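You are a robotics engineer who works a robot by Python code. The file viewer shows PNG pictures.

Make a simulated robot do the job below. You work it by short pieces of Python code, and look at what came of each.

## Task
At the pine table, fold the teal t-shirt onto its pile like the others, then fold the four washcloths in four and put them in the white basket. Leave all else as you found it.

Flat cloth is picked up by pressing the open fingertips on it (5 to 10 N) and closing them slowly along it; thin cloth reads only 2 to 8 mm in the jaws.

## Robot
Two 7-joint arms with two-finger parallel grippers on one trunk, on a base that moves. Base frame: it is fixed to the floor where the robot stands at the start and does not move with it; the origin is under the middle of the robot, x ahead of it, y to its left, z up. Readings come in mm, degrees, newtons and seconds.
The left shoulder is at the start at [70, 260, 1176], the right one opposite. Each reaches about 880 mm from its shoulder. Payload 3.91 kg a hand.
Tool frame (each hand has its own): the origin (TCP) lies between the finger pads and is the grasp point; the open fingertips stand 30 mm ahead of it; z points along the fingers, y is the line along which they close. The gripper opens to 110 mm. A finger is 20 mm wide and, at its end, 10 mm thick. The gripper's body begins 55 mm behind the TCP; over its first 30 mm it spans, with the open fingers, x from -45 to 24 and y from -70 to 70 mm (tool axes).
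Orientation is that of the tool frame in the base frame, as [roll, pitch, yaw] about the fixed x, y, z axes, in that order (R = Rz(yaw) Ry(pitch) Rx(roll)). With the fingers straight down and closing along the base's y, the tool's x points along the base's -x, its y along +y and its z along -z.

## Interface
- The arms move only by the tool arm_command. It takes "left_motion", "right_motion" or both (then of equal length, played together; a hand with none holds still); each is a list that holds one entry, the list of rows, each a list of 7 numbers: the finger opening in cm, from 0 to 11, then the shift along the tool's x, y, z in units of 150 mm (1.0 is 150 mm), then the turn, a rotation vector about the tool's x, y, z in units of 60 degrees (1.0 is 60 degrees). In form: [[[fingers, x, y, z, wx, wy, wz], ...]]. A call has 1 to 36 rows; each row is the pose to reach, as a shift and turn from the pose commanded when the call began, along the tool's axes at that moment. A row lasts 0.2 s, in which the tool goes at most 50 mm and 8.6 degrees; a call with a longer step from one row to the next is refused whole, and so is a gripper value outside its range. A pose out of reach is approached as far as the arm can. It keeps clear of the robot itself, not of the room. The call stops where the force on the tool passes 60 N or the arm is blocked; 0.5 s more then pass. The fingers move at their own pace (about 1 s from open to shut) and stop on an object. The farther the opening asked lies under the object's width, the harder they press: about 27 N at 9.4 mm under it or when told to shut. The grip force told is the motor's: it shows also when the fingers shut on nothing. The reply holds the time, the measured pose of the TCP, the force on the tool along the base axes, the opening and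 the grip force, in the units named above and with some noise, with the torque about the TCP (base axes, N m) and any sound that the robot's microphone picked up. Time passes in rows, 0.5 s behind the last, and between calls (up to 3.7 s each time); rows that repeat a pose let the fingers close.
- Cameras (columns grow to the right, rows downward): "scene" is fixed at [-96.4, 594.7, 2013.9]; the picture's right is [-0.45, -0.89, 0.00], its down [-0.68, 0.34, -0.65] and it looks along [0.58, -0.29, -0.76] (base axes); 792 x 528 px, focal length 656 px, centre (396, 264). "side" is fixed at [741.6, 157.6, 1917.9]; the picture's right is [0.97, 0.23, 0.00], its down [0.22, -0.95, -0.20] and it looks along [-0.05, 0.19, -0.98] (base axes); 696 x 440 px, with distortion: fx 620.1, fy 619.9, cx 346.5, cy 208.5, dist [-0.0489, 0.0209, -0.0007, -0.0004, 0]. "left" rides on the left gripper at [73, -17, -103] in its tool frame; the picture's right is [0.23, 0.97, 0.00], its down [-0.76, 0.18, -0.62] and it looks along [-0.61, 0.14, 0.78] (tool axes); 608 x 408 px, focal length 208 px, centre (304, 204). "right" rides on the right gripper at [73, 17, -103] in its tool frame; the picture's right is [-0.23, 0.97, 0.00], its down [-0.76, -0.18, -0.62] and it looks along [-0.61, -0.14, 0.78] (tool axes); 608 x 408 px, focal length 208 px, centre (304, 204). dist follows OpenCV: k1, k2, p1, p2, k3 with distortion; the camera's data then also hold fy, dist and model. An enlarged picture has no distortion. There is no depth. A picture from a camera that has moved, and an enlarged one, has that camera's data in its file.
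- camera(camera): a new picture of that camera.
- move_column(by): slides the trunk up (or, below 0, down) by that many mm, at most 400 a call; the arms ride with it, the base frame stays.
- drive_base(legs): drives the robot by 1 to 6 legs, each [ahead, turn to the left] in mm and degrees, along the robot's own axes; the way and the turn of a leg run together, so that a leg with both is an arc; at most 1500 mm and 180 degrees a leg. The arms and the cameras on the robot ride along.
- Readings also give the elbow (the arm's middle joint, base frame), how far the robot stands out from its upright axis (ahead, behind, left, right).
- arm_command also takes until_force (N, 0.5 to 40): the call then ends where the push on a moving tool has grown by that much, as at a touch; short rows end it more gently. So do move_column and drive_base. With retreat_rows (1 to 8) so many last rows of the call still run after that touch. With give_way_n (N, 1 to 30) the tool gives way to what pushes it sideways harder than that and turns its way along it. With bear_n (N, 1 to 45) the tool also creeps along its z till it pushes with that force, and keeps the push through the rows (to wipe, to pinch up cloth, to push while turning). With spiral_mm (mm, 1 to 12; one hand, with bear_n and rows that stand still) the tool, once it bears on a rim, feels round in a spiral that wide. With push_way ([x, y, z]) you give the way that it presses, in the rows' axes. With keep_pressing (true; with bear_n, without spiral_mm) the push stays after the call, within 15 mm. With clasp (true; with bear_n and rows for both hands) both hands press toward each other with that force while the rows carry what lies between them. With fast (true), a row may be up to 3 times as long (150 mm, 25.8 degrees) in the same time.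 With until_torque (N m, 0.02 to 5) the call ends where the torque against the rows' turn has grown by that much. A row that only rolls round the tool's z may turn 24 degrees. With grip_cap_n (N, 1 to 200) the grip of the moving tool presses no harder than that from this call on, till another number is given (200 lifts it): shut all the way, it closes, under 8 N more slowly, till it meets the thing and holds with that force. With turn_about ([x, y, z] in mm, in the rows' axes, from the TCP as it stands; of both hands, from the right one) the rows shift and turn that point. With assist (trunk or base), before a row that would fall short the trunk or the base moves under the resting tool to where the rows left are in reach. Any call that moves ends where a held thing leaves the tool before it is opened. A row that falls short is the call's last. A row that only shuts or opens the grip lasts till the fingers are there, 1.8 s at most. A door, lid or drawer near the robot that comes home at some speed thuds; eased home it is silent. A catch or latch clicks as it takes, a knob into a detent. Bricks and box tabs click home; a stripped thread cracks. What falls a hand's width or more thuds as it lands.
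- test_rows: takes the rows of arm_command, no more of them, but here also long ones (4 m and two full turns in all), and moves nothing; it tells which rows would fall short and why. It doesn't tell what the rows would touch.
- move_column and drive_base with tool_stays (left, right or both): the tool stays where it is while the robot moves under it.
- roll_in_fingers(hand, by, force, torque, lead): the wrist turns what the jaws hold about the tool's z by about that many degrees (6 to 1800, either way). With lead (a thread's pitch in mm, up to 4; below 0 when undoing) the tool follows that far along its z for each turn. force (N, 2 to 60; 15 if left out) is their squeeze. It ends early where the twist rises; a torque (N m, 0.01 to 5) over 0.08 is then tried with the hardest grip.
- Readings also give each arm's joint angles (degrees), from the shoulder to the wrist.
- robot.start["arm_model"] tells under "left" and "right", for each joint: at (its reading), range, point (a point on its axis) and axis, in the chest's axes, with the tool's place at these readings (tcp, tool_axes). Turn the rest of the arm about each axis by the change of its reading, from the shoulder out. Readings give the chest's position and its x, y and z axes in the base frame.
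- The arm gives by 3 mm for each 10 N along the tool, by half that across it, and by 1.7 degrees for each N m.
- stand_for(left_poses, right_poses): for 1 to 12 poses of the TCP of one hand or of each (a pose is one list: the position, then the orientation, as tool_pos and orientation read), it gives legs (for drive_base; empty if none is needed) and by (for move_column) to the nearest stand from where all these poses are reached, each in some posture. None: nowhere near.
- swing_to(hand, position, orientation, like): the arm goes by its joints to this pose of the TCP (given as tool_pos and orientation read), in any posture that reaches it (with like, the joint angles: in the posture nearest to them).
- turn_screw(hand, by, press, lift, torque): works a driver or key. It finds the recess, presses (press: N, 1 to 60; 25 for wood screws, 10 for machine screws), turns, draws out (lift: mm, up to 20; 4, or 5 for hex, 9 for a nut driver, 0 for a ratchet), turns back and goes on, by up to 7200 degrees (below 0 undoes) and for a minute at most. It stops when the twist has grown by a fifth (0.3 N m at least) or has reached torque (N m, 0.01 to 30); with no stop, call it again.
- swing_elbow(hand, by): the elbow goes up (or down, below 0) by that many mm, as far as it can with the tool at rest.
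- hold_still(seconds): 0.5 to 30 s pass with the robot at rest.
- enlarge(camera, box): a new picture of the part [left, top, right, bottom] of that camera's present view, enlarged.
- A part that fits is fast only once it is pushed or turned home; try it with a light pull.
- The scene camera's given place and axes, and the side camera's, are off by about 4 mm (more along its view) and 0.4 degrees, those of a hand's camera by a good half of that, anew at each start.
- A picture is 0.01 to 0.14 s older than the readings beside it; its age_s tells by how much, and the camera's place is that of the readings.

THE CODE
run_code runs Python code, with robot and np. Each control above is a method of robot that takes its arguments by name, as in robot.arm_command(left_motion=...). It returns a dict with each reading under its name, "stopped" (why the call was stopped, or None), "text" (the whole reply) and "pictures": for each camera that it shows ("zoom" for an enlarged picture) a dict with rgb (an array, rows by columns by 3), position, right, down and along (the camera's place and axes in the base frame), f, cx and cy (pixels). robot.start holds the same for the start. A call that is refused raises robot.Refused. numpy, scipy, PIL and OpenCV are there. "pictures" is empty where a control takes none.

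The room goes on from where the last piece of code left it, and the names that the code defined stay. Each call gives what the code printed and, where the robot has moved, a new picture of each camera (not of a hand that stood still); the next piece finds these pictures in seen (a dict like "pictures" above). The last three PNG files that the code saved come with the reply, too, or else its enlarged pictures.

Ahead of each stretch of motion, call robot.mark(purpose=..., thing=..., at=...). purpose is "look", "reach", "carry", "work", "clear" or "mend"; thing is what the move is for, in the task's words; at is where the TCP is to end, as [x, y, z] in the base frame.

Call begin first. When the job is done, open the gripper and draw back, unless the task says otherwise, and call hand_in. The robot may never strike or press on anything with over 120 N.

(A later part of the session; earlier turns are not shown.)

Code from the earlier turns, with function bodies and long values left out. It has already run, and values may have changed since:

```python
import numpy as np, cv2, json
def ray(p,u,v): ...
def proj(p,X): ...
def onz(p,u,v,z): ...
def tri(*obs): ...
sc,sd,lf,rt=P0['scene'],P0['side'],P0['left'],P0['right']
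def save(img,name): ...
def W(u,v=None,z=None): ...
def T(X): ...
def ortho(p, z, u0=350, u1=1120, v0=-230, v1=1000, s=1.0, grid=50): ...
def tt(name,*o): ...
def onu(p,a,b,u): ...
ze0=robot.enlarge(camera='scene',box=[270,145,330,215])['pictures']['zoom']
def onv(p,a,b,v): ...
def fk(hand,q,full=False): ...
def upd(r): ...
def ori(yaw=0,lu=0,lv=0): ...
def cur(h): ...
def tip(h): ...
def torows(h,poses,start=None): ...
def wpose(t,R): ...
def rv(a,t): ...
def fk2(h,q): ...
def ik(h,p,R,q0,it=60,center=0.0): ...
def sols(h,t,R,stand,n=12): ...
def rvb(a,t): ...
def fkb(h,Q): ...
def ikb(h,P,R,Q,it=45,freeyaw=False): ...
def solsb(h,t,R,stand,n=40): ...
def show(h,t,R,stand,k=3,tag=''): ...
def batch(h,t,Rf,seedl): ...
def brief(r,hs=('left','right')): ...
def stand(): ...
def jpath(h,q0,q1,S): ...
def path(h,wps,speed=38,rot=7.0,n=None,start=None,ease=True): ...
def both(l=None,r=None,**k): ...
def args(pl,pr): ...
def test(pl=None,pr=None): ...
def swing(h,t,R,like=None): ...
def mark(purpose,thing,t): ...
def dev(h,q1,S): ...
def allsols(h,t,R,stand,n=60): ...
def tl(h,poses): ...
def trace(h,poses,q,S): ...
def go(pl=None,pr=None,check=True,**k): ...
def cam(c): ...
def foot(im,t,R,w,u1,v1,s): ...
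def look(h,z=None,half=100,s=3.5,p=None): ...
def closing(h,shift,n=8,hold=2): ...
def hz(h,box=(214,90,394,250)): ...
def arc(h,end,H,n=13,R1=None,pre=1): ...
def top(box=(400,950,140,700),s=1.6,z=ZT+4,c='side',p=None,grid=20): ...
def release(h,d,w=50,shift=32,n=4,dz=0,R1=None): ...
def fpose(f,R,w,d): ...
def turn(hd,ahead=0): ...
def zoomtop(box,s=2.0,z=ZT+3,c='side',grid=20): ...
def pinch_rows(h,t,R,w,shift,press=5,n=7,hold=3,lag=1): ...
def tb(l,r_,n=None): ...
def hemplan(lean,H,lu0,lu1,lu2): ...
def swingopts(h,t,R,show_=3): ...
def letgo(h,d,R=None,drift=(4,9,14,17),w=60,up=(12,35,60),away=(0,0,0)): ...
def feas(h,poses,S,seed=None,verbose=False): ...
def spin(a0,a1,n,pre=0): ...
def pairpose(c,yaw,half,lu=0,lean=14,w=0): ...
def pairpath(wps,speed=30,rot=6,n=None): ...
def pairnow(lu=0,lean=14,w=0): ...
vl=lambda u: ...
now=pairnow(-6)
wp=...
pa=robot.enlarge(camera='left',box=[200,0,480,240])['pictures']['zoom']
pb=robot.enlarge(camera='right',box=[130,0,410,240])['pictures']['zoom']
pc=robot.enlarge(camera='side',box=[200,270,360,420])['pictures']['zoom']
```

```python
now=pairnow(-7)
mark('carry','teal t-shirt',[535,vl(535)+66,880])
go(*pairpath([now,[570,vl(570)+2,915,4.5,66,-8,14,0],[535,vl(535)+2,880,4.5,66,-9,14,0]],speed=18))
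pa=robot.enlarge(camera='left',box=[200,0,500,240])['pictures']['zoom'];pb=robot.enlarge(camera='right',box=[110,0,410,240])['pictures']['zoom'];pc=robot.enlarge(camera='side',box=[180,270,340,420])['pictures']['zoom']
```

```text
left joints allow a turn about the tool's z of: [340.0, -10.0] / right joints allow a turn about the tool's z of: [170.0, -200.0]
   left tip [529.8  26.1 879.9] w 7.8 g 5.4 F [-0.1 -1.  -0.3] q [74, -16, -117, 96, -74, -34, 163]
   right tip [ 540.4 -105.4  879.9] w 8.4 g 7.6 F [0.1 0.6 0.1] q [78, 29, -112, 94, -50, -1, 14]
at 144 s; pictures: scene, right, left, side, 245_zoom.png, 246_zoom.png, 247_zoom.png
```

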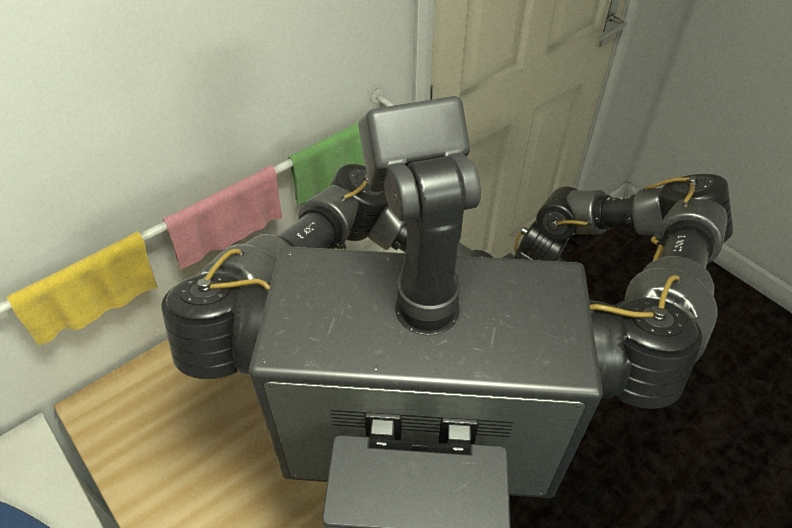

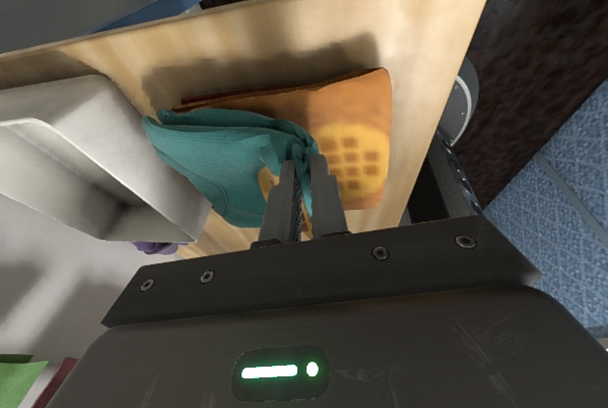

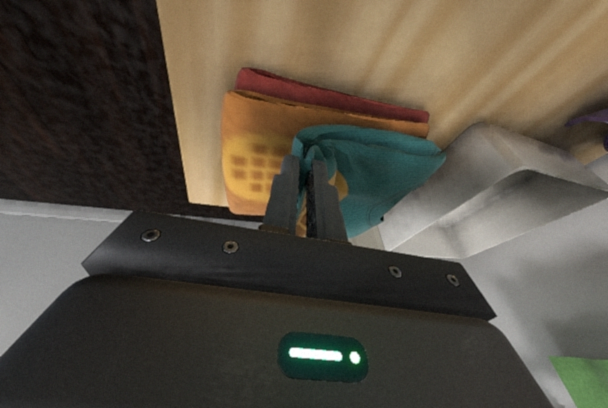

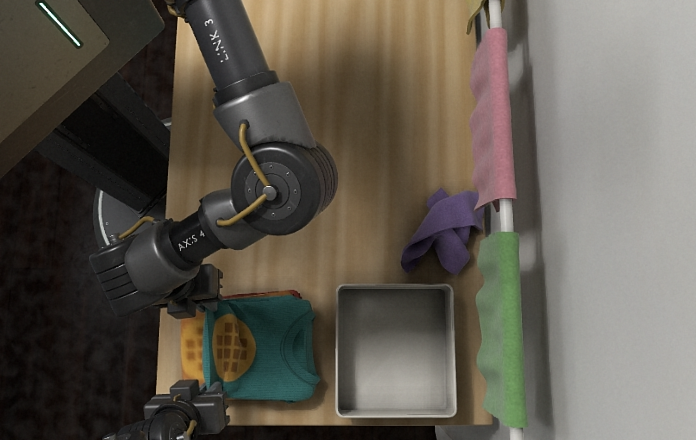

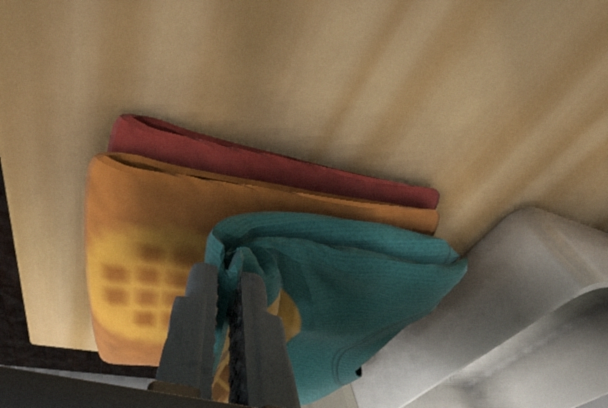

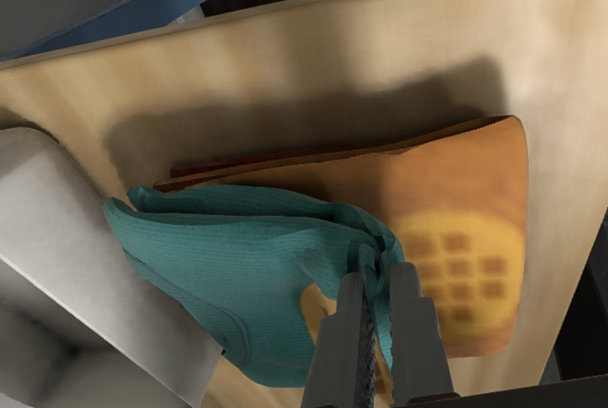

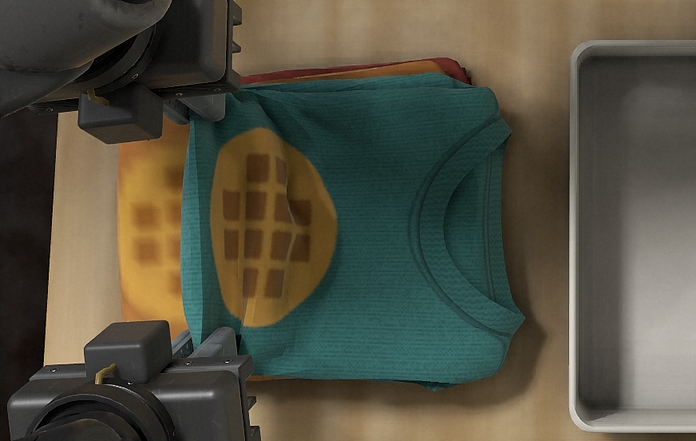

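```python
now=pairnow(-9)
wp=[now,[515,vl(515)+2,858,4.5,66,-10,15,0],[506,vl(506)+2,842,4.5,66,-10,16,0]]
rel=wp+[[502,vl(502)+2,842,4.5,66,-10,16,20],[490,vl(490)+2,844,4.5,66,-10,17,60],[488,vl(488)+2,895,4.5,75,-5,18,60]]
test(*pairpath(rel,speed=16))
mark('carry','teal t-shirt',[506,vl(506)+68,842])
go(*pairpath(wp,speed=14))
pa=robot.enlarge(camera='left',box=[200,0,500,240])['pictures']['zoom'];pb=robot.enlarge(camera='right',box=[110,0,410,240])['pictures']['zoom'];pc=robot.enlarge(camera='side',box=[180,270,340,420])['pictures']['zoom']
```

```text
TEST 10 every row is in reach
   left joints allow a turn about the tool's z of: [330.0, -20.0] / right joints allow a turn about the tool's z of: [180.0, -190.0]
   left tip [501.3  23.5 842.5] w 8.1 g 6.1 F [ 0.  -1.2  0.9] q [67, -20, -119, 88, -74, -40, 161]
   right tip [ 511.3 -108.   842.1] w 8.4 g 8.2 F [0.3 1.1 0.8] q [73, 33, -114, 93, -45, -2, 8]
at 150 s; pictures: scene, right, left, side, 252_zoom.png, 253_zoom.png, 254_zoom.png
```

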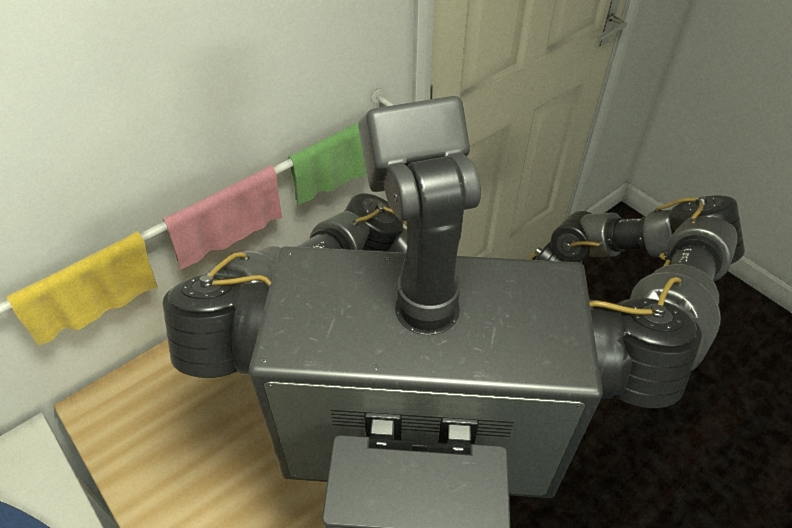

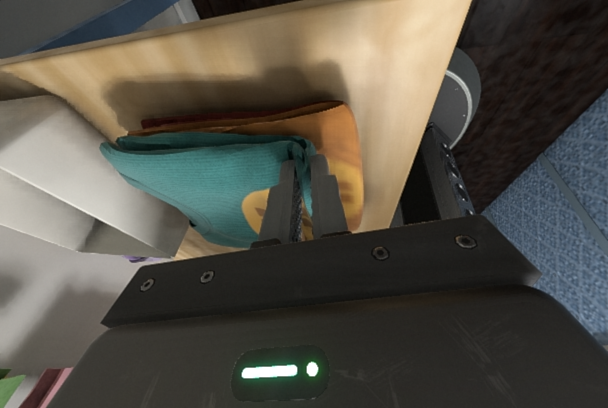

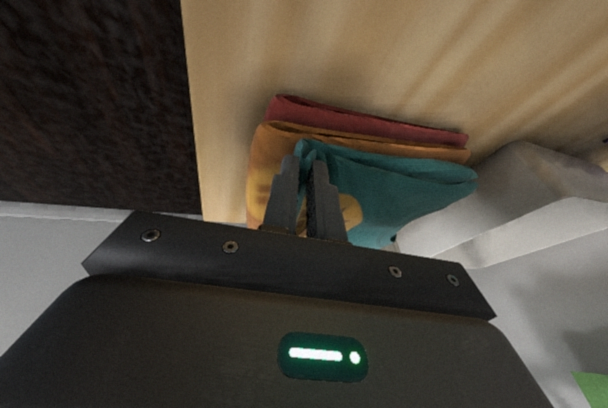

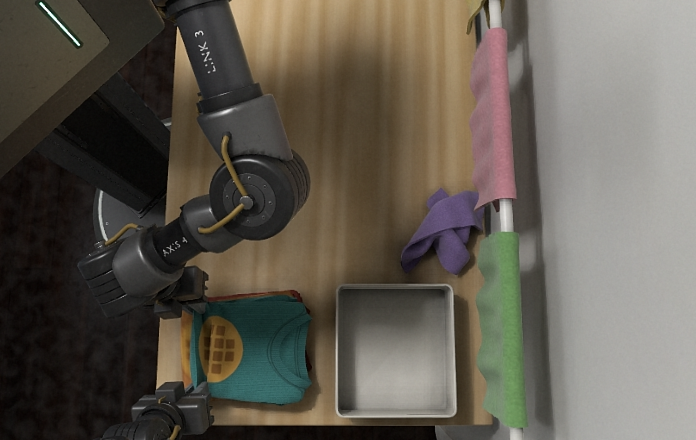

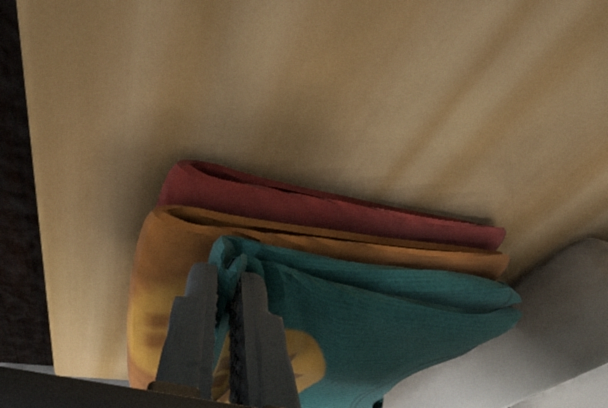

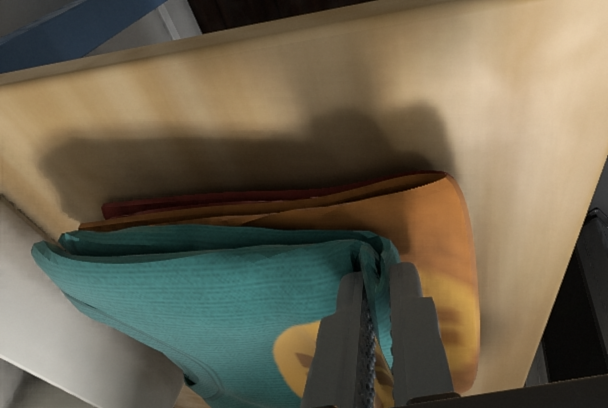

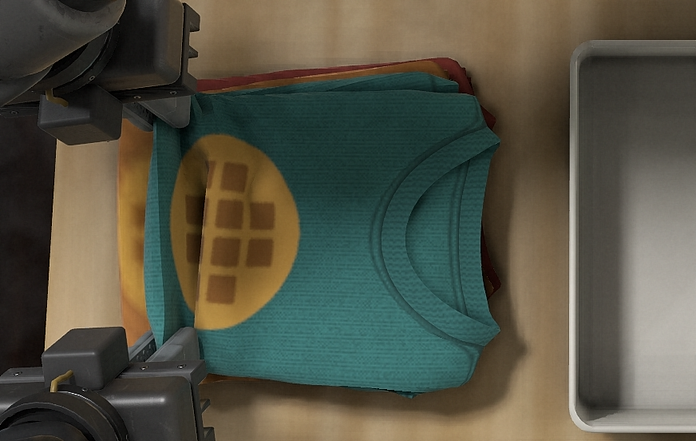

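```python
now=pairnow(-10,16)
P=[pairpose([u,vl(u)+3,z],4.5,hf,lu,ln,w) for u,z,hf,lu,ln,w in [(504,847,66,-10,16,0),(501,849,66,-10,16,18),(496,850,66,-10,17,38),(490,851,66,-10,17,56),(487,853,66,-9,17,66),(486,866,68,-8,18,66),(490,888,74,-6,18,66),(500,912,84,-3,18,66)]]
mark('clear','teal t-shirt',P[-1][0][0])
go([p[0] for p in P],[p[1] for p in P])
pa=robot.enlarge(camera='left',box=[200,0,500,240])['pictures']['zoom'];pb=robot.enlarge(camera='right',box=[110,0,410,240])['pictures']['zoom'];pc=robot.enlarge(camera='side',box=[170,270,330,420])['pictures']['zoom']
```

```text
left joints allow a turn about the tool's z of: [350.0, 0.0] / right joints allow a turn about the tool's z of: [160.0, -190.0]
   left tip [493.4  42.4 911.5] w 65.7 g 0.0 F [-0.5  0.  -0.2] q [76, -15, -114, 107, -75, -37, 171]
   right tip [ 508.1 -123.9  911.4] w 65.4 g 0.0 F [-0.2 -0.3  0.6] q [82, 32, -114, 94, -56, 9, 13]
at 153 s; pictures: scene, right, left, side, 258_zoom.png, 259_zoom.png, 260_zoom.png
```

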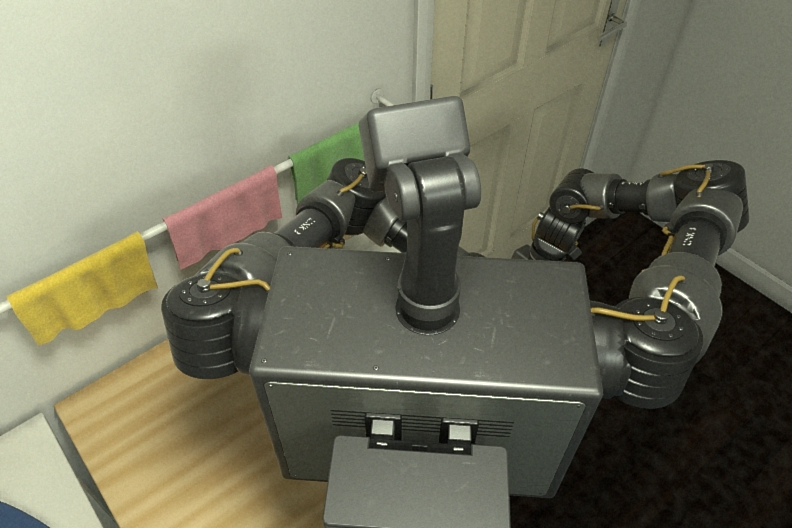

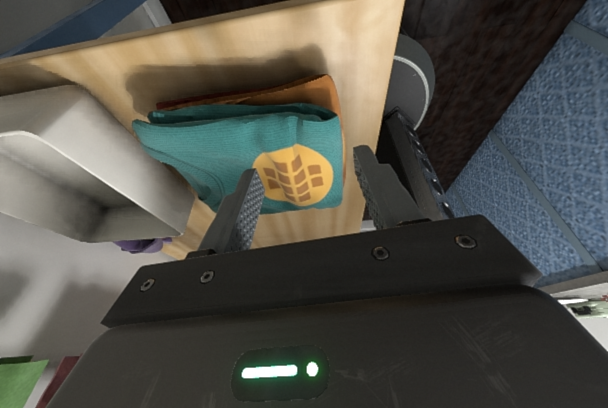

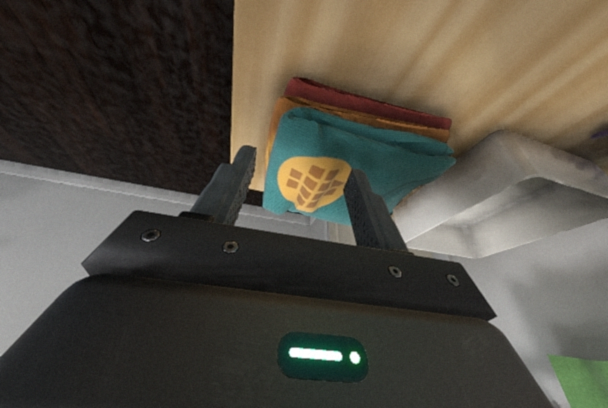

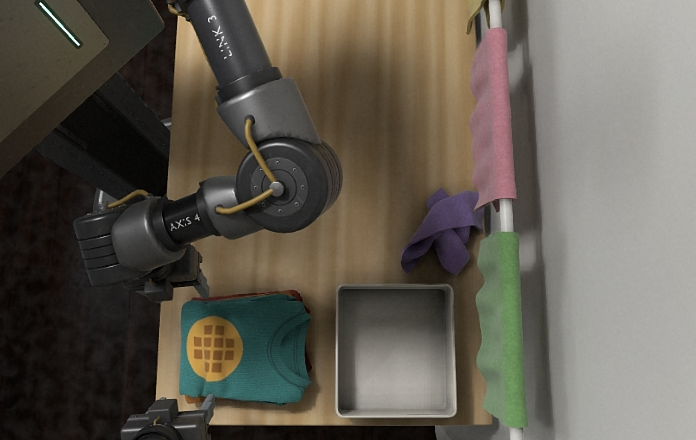

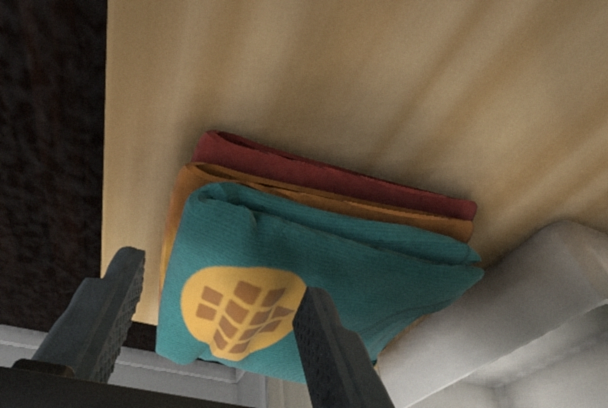

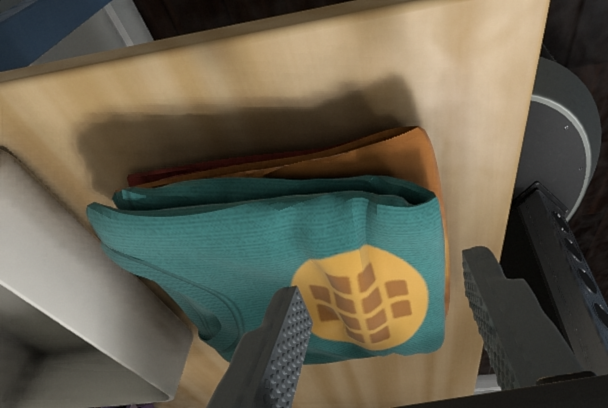

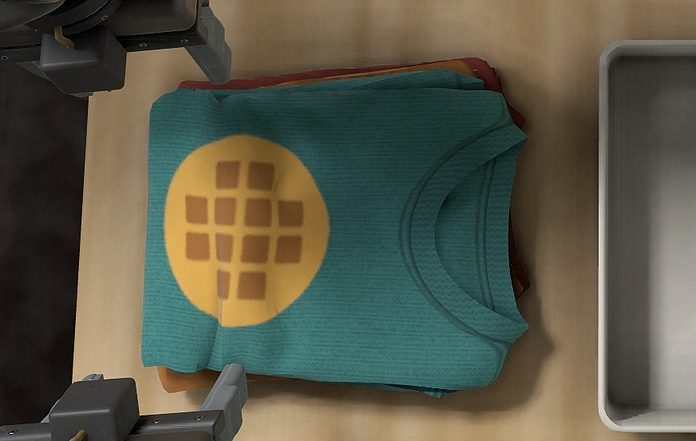

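```python
S=stand();print(np.round(S))
RAILU,RAILZ=959.,1150.
for name,vc,hds in (('green',-8,(-34,-28,-22)),('pink',268,(-10,-5,0)),('yellow',550,(10,16,22))):
  for hd in hds:
    for lu in (-30,-45):
        Ps=[pairpose([RAILU,vc,RAILZ],0,88,lu,8),pairpose([RAILU-60,vc,RAILZ+80],0,88,lu,8),pairpose([780,vc+(337-vc)*.3,1150],hd*.5,88,lu*.6,8)]
        Sx=(S[0],S[1],S[2],hd)
        a=feas('left',[p[0] for p in Ps],Sx,[110,20,-120,70,-55,0,0],True);b=feas('right',[p[1] for p in Ps],Sx,[110,20,-120,70,-55,0,0],True)
        print(name,hd,lu,a[0],b[0],a[1][0].tolist(),b[1][0].tolist())
```

```text
[ 308.  337. 1363.  -44.]
green -34 -30 [19, 19, 19] [16, 31, 28] [113, 7, -124, 85, -65, -6, 110] [99, -7, -123, 31, -42, 34, 26]
green -34 -45 [15, 15, 13] [32, 40, 29] [113, 1, -128, 91, -69, -20, 123] [93, 9, -101, 58, -38, 3, 19]
green -28 -30 [19, 20, 24] [30, 30, 28] [111, 0, -121, 76, -65, -4, 104] [99, 7, -109, 46, -51, 18, 22]
green -28 -45 [15, 13, 19] [43, 39, 28] [110, -5, -124, 83, -69, -20, 116] [94, 20, -101, 69, -38, -3, 22]
green -22 -30 [15, 13, 26] [33, 29, 27] [108, -8, -117, 65, -65, -3, 97] [101, 19, -108, 60, -51, 12, 26]
green -22 -45 [12, 8, 24] [46, 38, 23] [107, -11, -119, 73, -69, -21, 107] [95, 30, -101, 78, -38, -7, 25]
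pink -10 -30 [24, 24, 13] [28, 27, 22] [113, 18, -117, 102, -60, -13, 92] [106, 13, -109, 87, -56, -8, 66]
pink -10 -45 [22, 20, 7] [31, 28, 15] [112, 15, -121, 111, -62, -34, 104] [101, 17, -106, 99, -53, -31, 67]
pink -5 -30 [25, 25, 17] [28, 27, 17] [111, 12, -115, 96, -59, -11, 88] [107, 19, -111, 94, -56, -10, 70]
pink -5 -45 [23, 23, 11] [30, 24, 11] [110, 10, -117, 105, -61, -33, 98] [103, 23, -108, 105, -54, -33, 71]
pink 0 -30 [25, 26, 21] [27, 25, 13] [109, 6, -112, 89, -59, -10, 84] [109, 26, -113, 100, -57, -12, 73]
pink 0 -45 [24, 24, 16] [28, 19, 7] [107, 6, -113, 99, -60, -32, 92] [105, 29, -111, 111, -56, -35, 76]
yellow 10 -30 [30, 27, 18] [20, 19, 26] [105, 30, -108, 89, -54, -5, 50] [109, -3, -115, 79, -62, -7, 94]
yellow 10 -45 [39, 29, 11] [17, 14, 20] [99, 37, -104, 101, -45, -25, 47] [109, -6, -117, 88, -65, -26, 104]
yellow 16 -30 [31, 28, 23] [22, 23, 20] [103, 21, -107, 80, -53, -2, 46] [112, 4, -118, 88, -62, -8, 100]
yellow 16 -45 [40, 33, 16] [19, 18, 15] [97, 28, -102, 94, -44, -22, 44] [112, 0, -122, 96, -65, -26, 113]
yellow 22 -30 [31, 29, 28] [22, 22, 15] [102, 11, -106, 71, -53, 2, 42] [114, 11, -121, 96, -62, -10, 106]
yellow 22 -45 [41, 34, 22] [18, 18, 9] [96, 20, -101, 86, -43, -19, 40] [115, 5, -126, 103, -66, -27, 120]
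at 153 s; pictures: none, as the robot has not moved
```

```python
mark('reach','green washcloth',[RAILU,80,RAILZ-30])
turn(-24)
now=pairnow(-3,18,66);print(np.round(now,1))
LU=-32
def railback(d,lu=None):
    a=np.radians(LU if lu is None else lu);return np.array([RAILU+d*np.sin(a),0,RAILZ+d*np.cos(a)])
b=railback(60)
wp=[now,[760,10,1120,8,88,-18,12,56],[870,-6,1205,2,88,-29,9,50],[b[0],-8,b[2],0,88,LU,8,50]]
pl,pr=pairpath(wp,speed=38);test(pl,pr)
save(ortho(seen['side'],862,700,980,-180,110,3,20),'a.png')
```

```text
left tip [585.3 125.5 910.8] w 65.7 g 0.0 F [-0.8 -0.6 -0.1] q [75, -15, -114, 107, -75, -38, 171]
   right tip [657.4 -25.8 911.6] w 65.4 g 0.0 F [0.  0.  0.1] q [82, 32, -114, 94, -56, 9, 13]
[ 306.9  338.5 1362.8  -23.3]
[621.3  49.9 911.2  25.5  83.8  -3.   18.   66. ]
TEST 15 every row is in reach
at 154 s; pictures: scene, right, left, side, a.png
```

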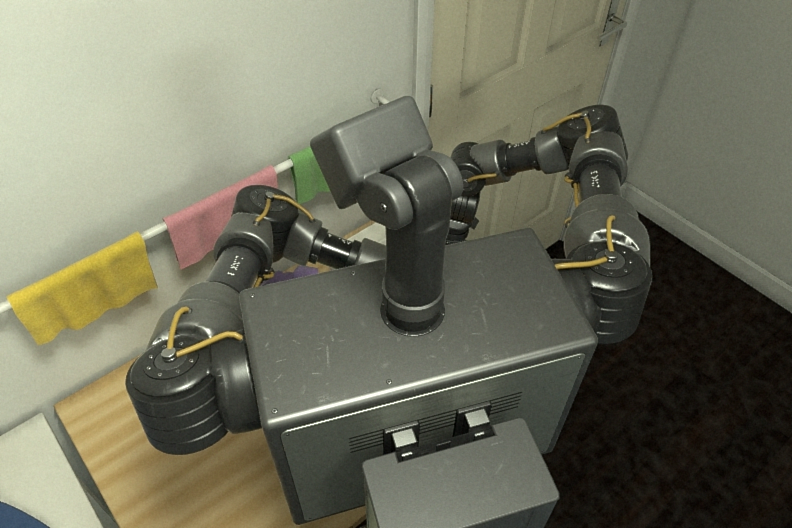

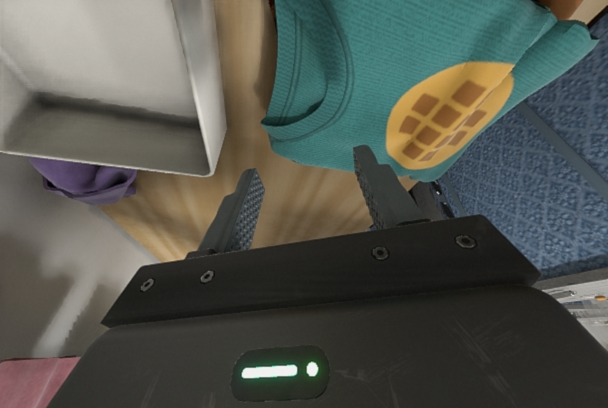

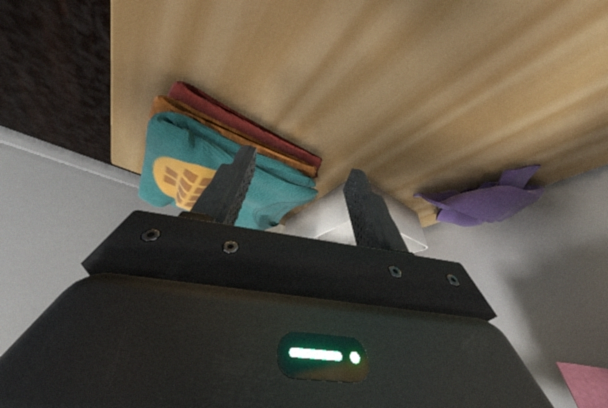

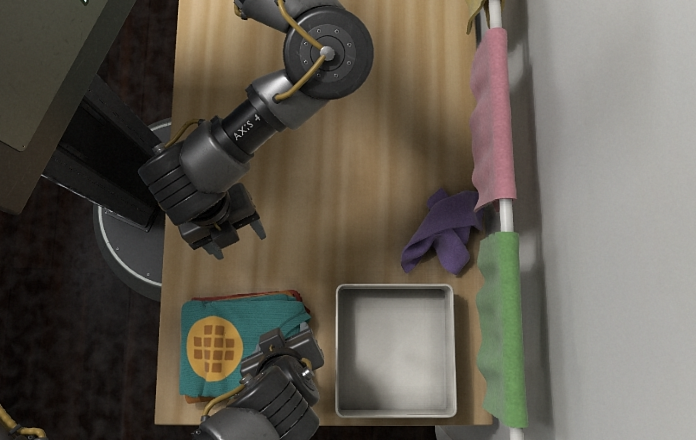

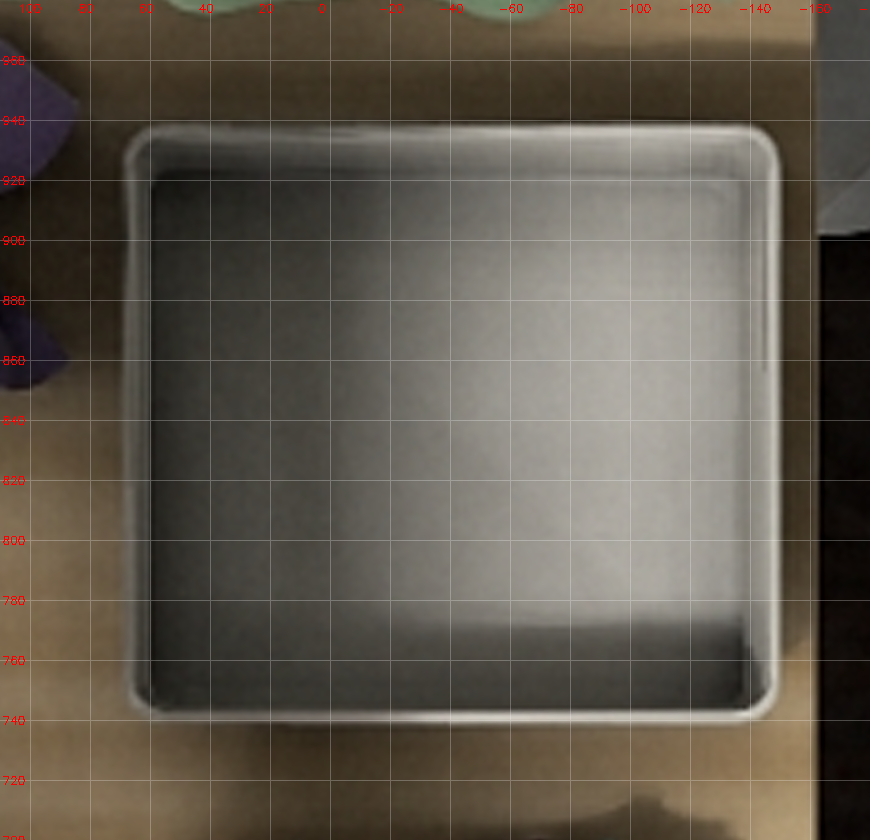

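```python
mark('reach','green washcloth',[b[0],80,b[2]])
go(pl,pr)
def overlay(p,lines,col=(255,255,0)):
    im=p['rgb'].copy()
    for L in lines:
        q=proj(p,W(np.array(L,float)));cv2.polylines(im,[q.round().astype(np.int32)],False,col,1)
    return im
def railov(p,v0,v1):
    circ=lambda v:[[RAILU+12*np.cos(a),v,RAILZ+12*np.sin(a)] for a in np.linspace(0,2*np.pi,20)]
    return overlay(p,[circ(v0),circ(v1),[[RAILU,v0-60,RAILZ],[RAILU,v1+60,RAILZ]]])
gL=robot.enlarge(camera='left',box=[170,0,440,240])['pictures']['zoom'];gR=robot.enlarge(camera='right',box=[170,0,440,240])['pictures']['zoom']
save(np.hstack([railov(gL,-124,108),railov(gR,-124,108)]),'a.png')
```

```text
left joints allow a turn about the tool's z of: [290.0, -70.0] / right joints allow a turn about the tool's z of: [160.0, -220.0]
   left tip [ 927.4   80.9 1201.2] w 50.7 g 0.1 F [-0.5 -0.3  0. ] q [118, -8, -121, 77, -64, 2, 109]
   right tip [ 926.9  -95.4 1201.2] w 50.4 g 0.0 F [ 0.1 -0.4  0.1] q [104, 24, -102, 70, -56, 8, 29]
at 158 s; pictures: scene, right, left, side, a.png
```

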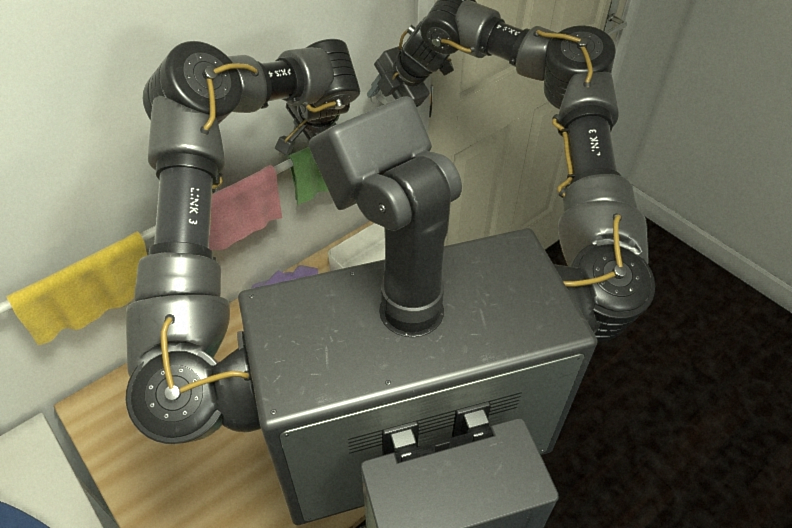

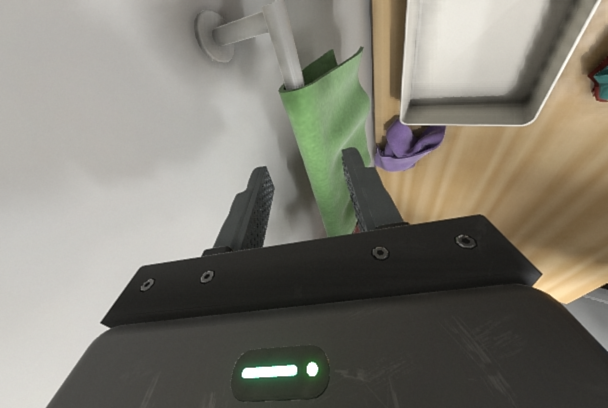

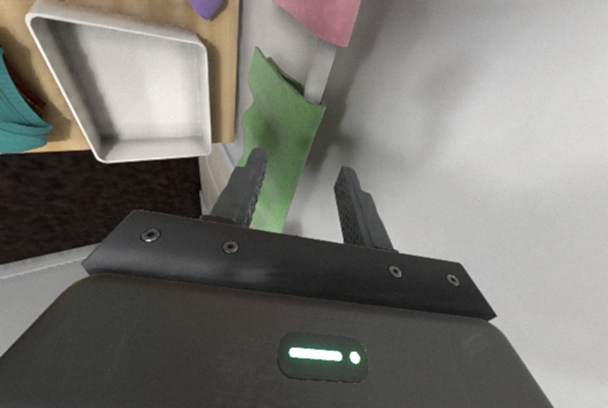

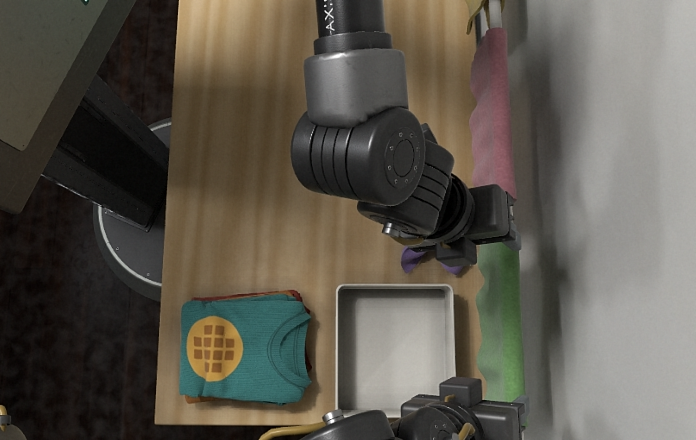

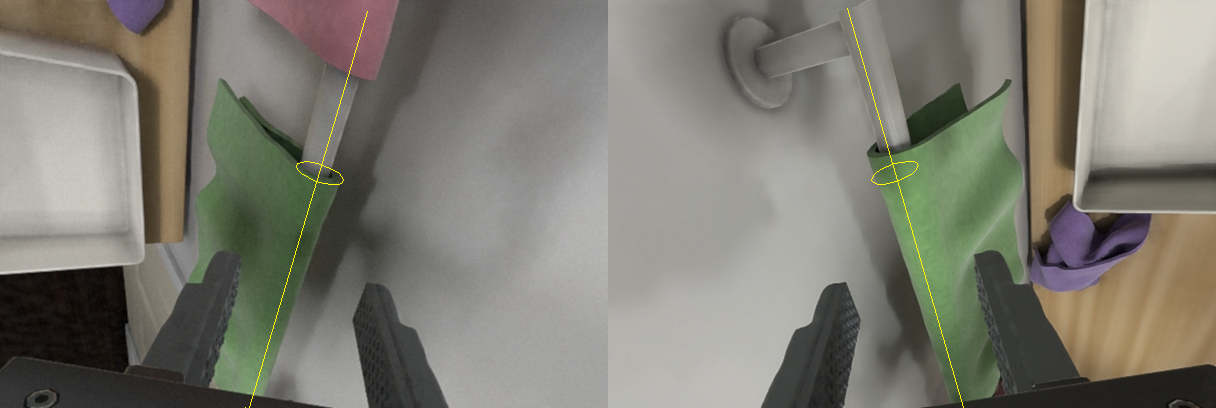

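```python
tt('green front bl',(gL,221,81),(zd1,364,272),(ze0,379,452))
tt('green back bl',(gL,243,96),(ze0,368,416))
tt('green front br',(gR,400,81),(zd2,272,326))
for u in (965,970,975): print('green back br',onu(gR,352,85,u).round())
tt('green top l',(gL,325,184),(zd1,455,243),(zs1,515,45))
tt('green top r',(gR,275,155),(zd2,390,396),(zs2,501,144))
# rail centre line from planes through the bare rail in each picture
def plane(p,a,b):
    o,d1=ray(p,*a);_,d2=ray(p,*b);n=np.cross(d1,d2);n/=np.linalg.norm(n);return T(o),T(n)
def railat(v,obs):
    A=[];B=[]
    for p,a,b in obs:
        o,n=plane(p,a,b);A.append([n[0],n[2]]);B.append(n@o-n[1]*v)
    x=np.linalg.lstsq(np.array(A),np.array(B),rcond=None)[0];return x.round(1),(np.array(A)@x-B).round(1)
print(railat(130,[(gL,(339,80),(317,160)),(zd1,(450,140),(454,238)),(ze0,(215,188),(335,130))]))
print(railat(-145,[(gR,(260,45),(285,140)),(zd2,(386,402),(387,438)),(zs2,(520,162),(565,138))]))
```

```text
green front bl [ 950.  114. 1038.] [2.3, 1.9, 1.8]
green back bl [ 973.  103. 1025.] [0.2, 0.2]
green front br [ 953. -119. 1004.] [1.1, 1.1]
green back br [ 965. -133. 1055.]
green back br [ 970. -131. 1045.]
green back br [ 975. -129. 1035.]
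green top l [ 956.  108. 1163.] [1.6, 0.4, 1.2]
green top r [ 964. -129. 1151.] [3.8, 3.7, 3.9]
(array([ 962.2, 1141. ]), array([-0.,  0.,  0.]))
(array([ 963.5, 1137. ]), array([-0.5, -0.1, -0.3]))
at 158 s; pictures: none, as the robot has not moved
```

```python
gE=robot.enlarge(camera='right',box=[230,0,340,110])['pictures']['zoom']
gF=robot.enlarge(camera='left',box=[270,20,370,125])['pictures']['zoom']
gS=robot.enlarge(camera='side',box=[470,0,530,45])['pictures']['zoom']
```

```text
at 158 s; pictures: 270_zoom.png, 271_zoom.png, 272_zoom.png
```

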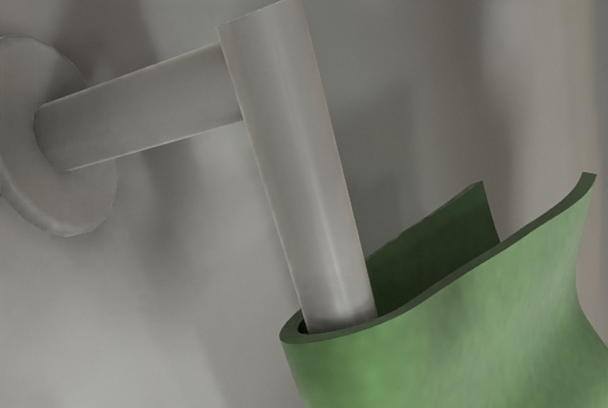

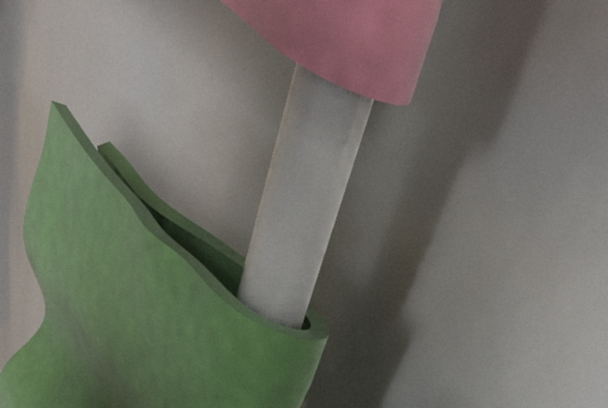

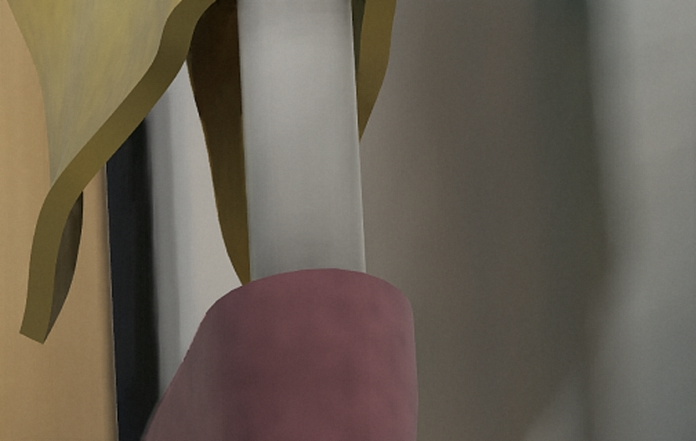

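```python
def edgeang(p,a,b):
    o,d=ray(p,*a);o=T(o);d=T(d);a1=np.arctan2(d[0],-d[2]);o_,d=ray(p,*b);d=T(d);a2=np.arctan2(d[0],-d[2])
    return o,(a1+a2)/2,abs(a1-a2)/2
obs={'side':edgeang(gS,(246,150),(359,150)),'sideb':edgeang(gS,(251,260),(365,260)),'L1':edgeang(gF,(290,85),(368,115)),'L2':edgeang(gF,(243,280),(307,305)),'R1':edgeang(gE,(250,140),(328,110)),'R2':edgeang(gE,(297,295),(367,280))}
for k,(o,a,h) in obs.items():
    print(k,np.degrees([a,h]).round(2),[(r,(o[[0,2]]+r/np.sin(h)*np.array([np.sin(a),-np.cos(a)])).round(1).tolist()) for r in (7,7.25,7.5)])
tt('cap',(gE,257,10),(zs2,567,137))
tt('front corner r',(gE,590,175),(zd2,272,326))
```

```text
side [14.74  0.56] [(7, [941.5, 1220.5]), (7.25, [948.1, 1195.6]), (7.5, [954.6, 1170.7])]
sideb [14.74  0.56] [(7, [940.6, 1223.8]), (7.25, [947.1, 1199.0]), (7.5, [953.6, 1174.2])]
L1 [37.53  2.35] [(7, [948.8, 1158.8]), (7.25, [952.5, 1153.9]), (7.5, [956.2, 1149.1])]
L2 [37.57  2.24] [(7, [953.8, 1152.5]), (7.25, [957.7, 1147.4]), (7.5, [961.6, 1142.3])]
R1 [36.77  2.38] [(7, [947.2, 1159.3]), (7.25, [950.8, 1154.5]), (7.5, [954.4, 1149.6])]
R2 [36.87  2.32] [(7, [950.0, 1156.0]), (7.25, [953.7, 1151.0]), (7.5, [957.4, 1146.1])]
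cap [ 969. -184. 1132.] [0.6, 0.6]
front corner r [ 953. -119. 1002.] [0.9, 0.9]
at 158 s; pictures: none, as the robot has not moved
```

```python
RAILU,RAILZ=963.,1140.
tt('fbr',(gE,590,175),(sc,384,159));tt('fbl',(gF,58,103),(ze0,379,452));tt('bbl',(gF,103,146),(ze0,368,416))
for z in (1020,1030,1040,1050): print(z,T(onz(gE,590,175,z)).round(),T(onz(gE,478,182,z)).round(),T(onz(gF,58,103,z)).round(),T(onz(gF,103,146,z)).round())
```

```text
fbr [ 946. -124. 1033.] [3.4, 3.4]
fbl [ 955.  111. 1030.] [0.4, 0.4]
bbl [ 973.  103. 1026.] [0.5, 0.5]
1020 [ 947. -123. 1020.] [ 984. -127. 1020.] [ 959.  109. 1020.] [ 975.  101. 1020.]
1030 [ 944. -126. 1030.] [ 979. -129. 1030.] [ 955.  112. 1030.] [ 970.  103. 1030.]
1040 [ 940. -128. 1040.] [ 974. -131. 1040.] [ 951.  114. 1040.] [ 965.  106. 1040.]
1050 [ 936. -130. 1050.] [ 969. -133. 1050.] [ 947.  116. 1050.] [ 961.  108. 1050.]
at 158 s; pictures: none, as the robot has not moved
```

```python
LU=-24
def railpose(d,vc,half,w,lean=8,lu=None):
    b=railback(d,lu);return pairpose([b[0],vc,b[2]],0,half,LU if lu is None else lu,lean,w)
def gop(P,**k): return go([p[0] for p in P],[p[1] for p in P],**k)
mark('reach','green washcloth',[RAILU,78,RAILZ-5])
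P=[railpose(52,-9,88,48,lu=-30),railpose(34,-10,88,48,lu=-27),railpose(16,-10,88,48,lu=-25),railpose(3,-10,88,48),railpose(-4,-10,88,46),railpose(-5,-10,88,34)]
gop(P)
save(np.hstack([hz('left'),hz('right')]),'a.png')
```

```text
left joints allow a turn about the tool's z of: [280.0, -90.0] / right joints allow a turn about the tool's z of: [200.0, -220.0]
   left tip [ 965.    78.1 1135.6] w 33.9 g 0.0 F [-0.5 -0.6 -0.4] q [109, -7, -124, 63, -59, 8, 98]
   right tip [ 965.6  -98.5 1135.7] w 33.6 g 0.1 F [ 0.4 -0.2  0.2] q [99, 9, -110, 41, -57, 22, 18]
at 161 s; pictures: scene, right, left, side, a.png
```

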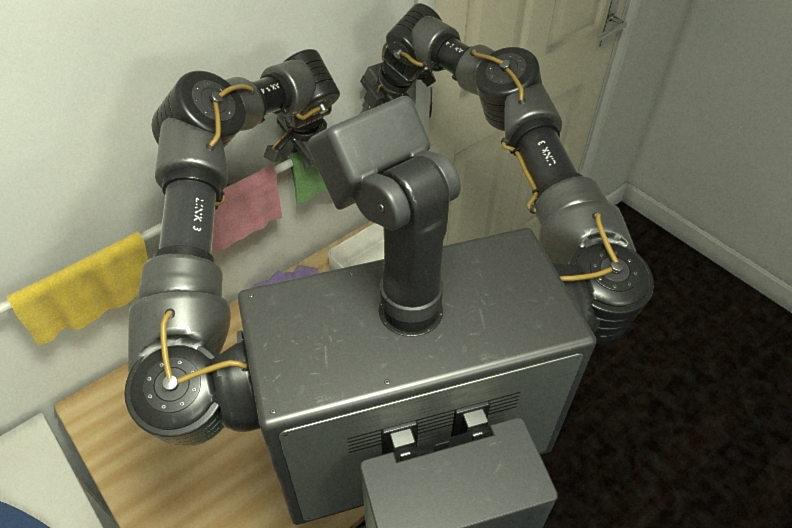

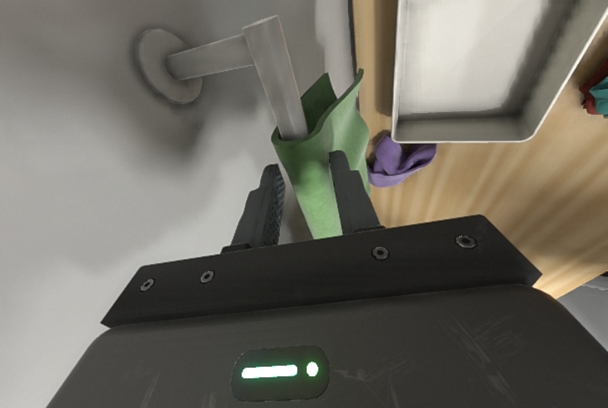

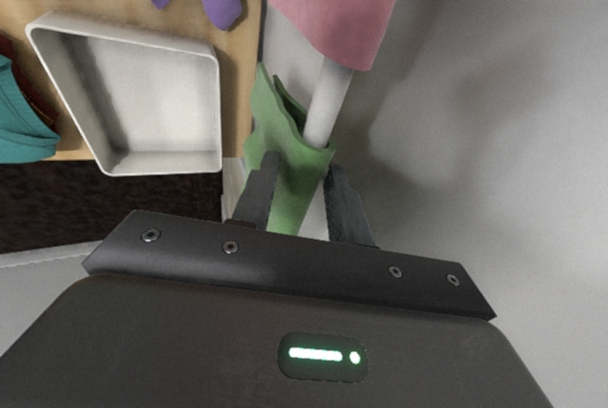

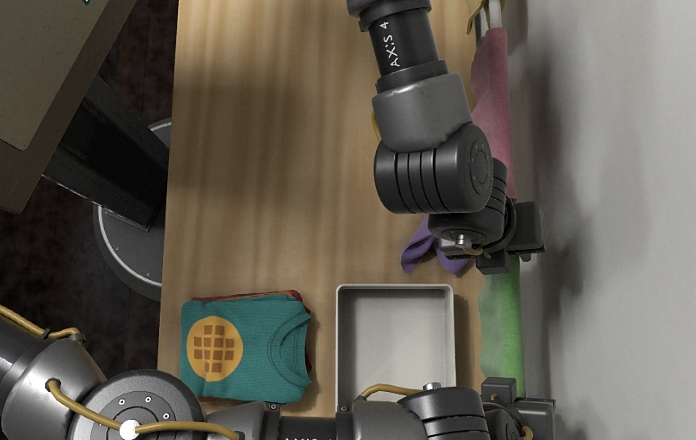

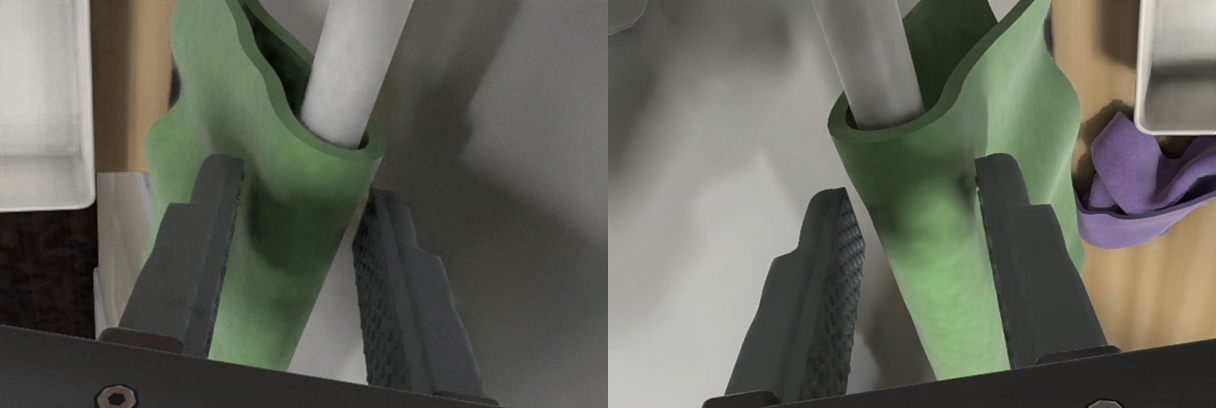

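```python
hL=robot.enlarge(camera='left',box=[214,90,394,250])['pictures']['zoom'];hR=robot.enlarge(camera='right',box=[214,90,394,250])['pictures']['zoom']
for k,(o,a,h) in {'L':edgeang(hL,(322,30),(393,50)),'R':edgeang(hR,(222,50),(298,35))}.items():
    print(k,np.degrees([a,h]).round(2),[(r,(o[[0,2]]+r/np.sin(h)*np.array([np.sin(a),-np.cos(a)])).round(1).tolist()) for r in (7.5,7.75,8)])
save(np.hstack([railov(hL,-129,109),railov(hR,-129,109)]),'a.png')
```

```text
L [33.06  3.79] [(7.5, [959.1, 1144.8]), (7.75, [961.2, 1141.7]), (8, [963.2, 1138.5])]
R [32.72  3.98] [(7.5, [957.5, 1147.7]), (7.75, [959.4, 1144.7]), (8, [961.4, 1141.6])]
at 161 s; pictures: a.png
```

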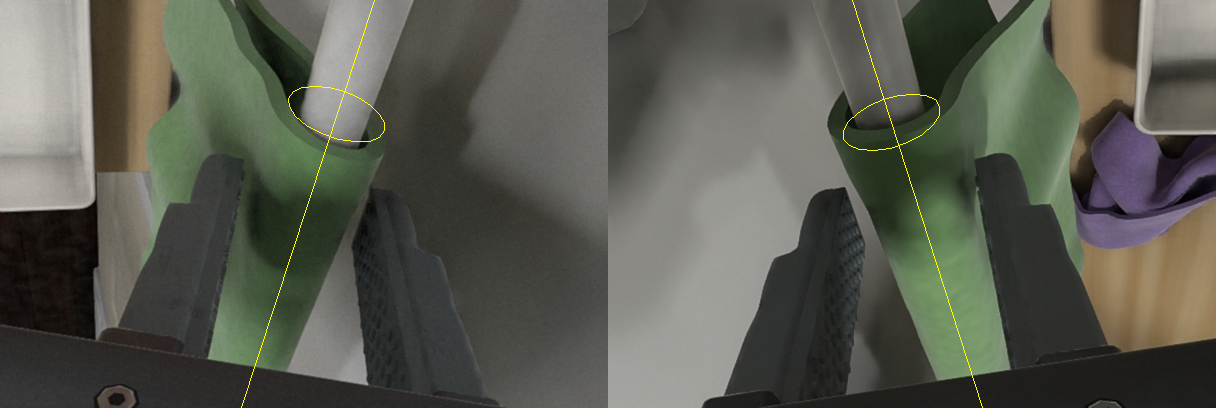

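```python
RAILU,RAILZ=961.5,1141.5
mark('work','green washcloth',[950,78,RAILZ+25])
P=[railpose(d,-10,88,0) for d in (-6,-6,-6,-3,1,5,9,14,20,26)]
gop(P,grip_cap_n=14)
save(np.hstack([hz('left'),hz('right')]),'a.png')
```

```text
left joints allow a turn about the tool's z of: [290.0, -90.0] / right joints allow a turn about the tool's z of: [180.0, -220.0]
   left tip [ 950.5   77.4 1164.8] w 5.7 g 13.4 F [-0.1 -0.1 -0.3] q [113, -8, -124, 66, -61, 10, 100]
   right tip [ 951.7  -97.7 1164.9] w 5.1 g 18.6 F [ 0.3 -0.7 -0.4] q [102, 12, -108, 47, -60, 21, 20]
at 164 s; pictures: scene, right, left, side, a.png
```

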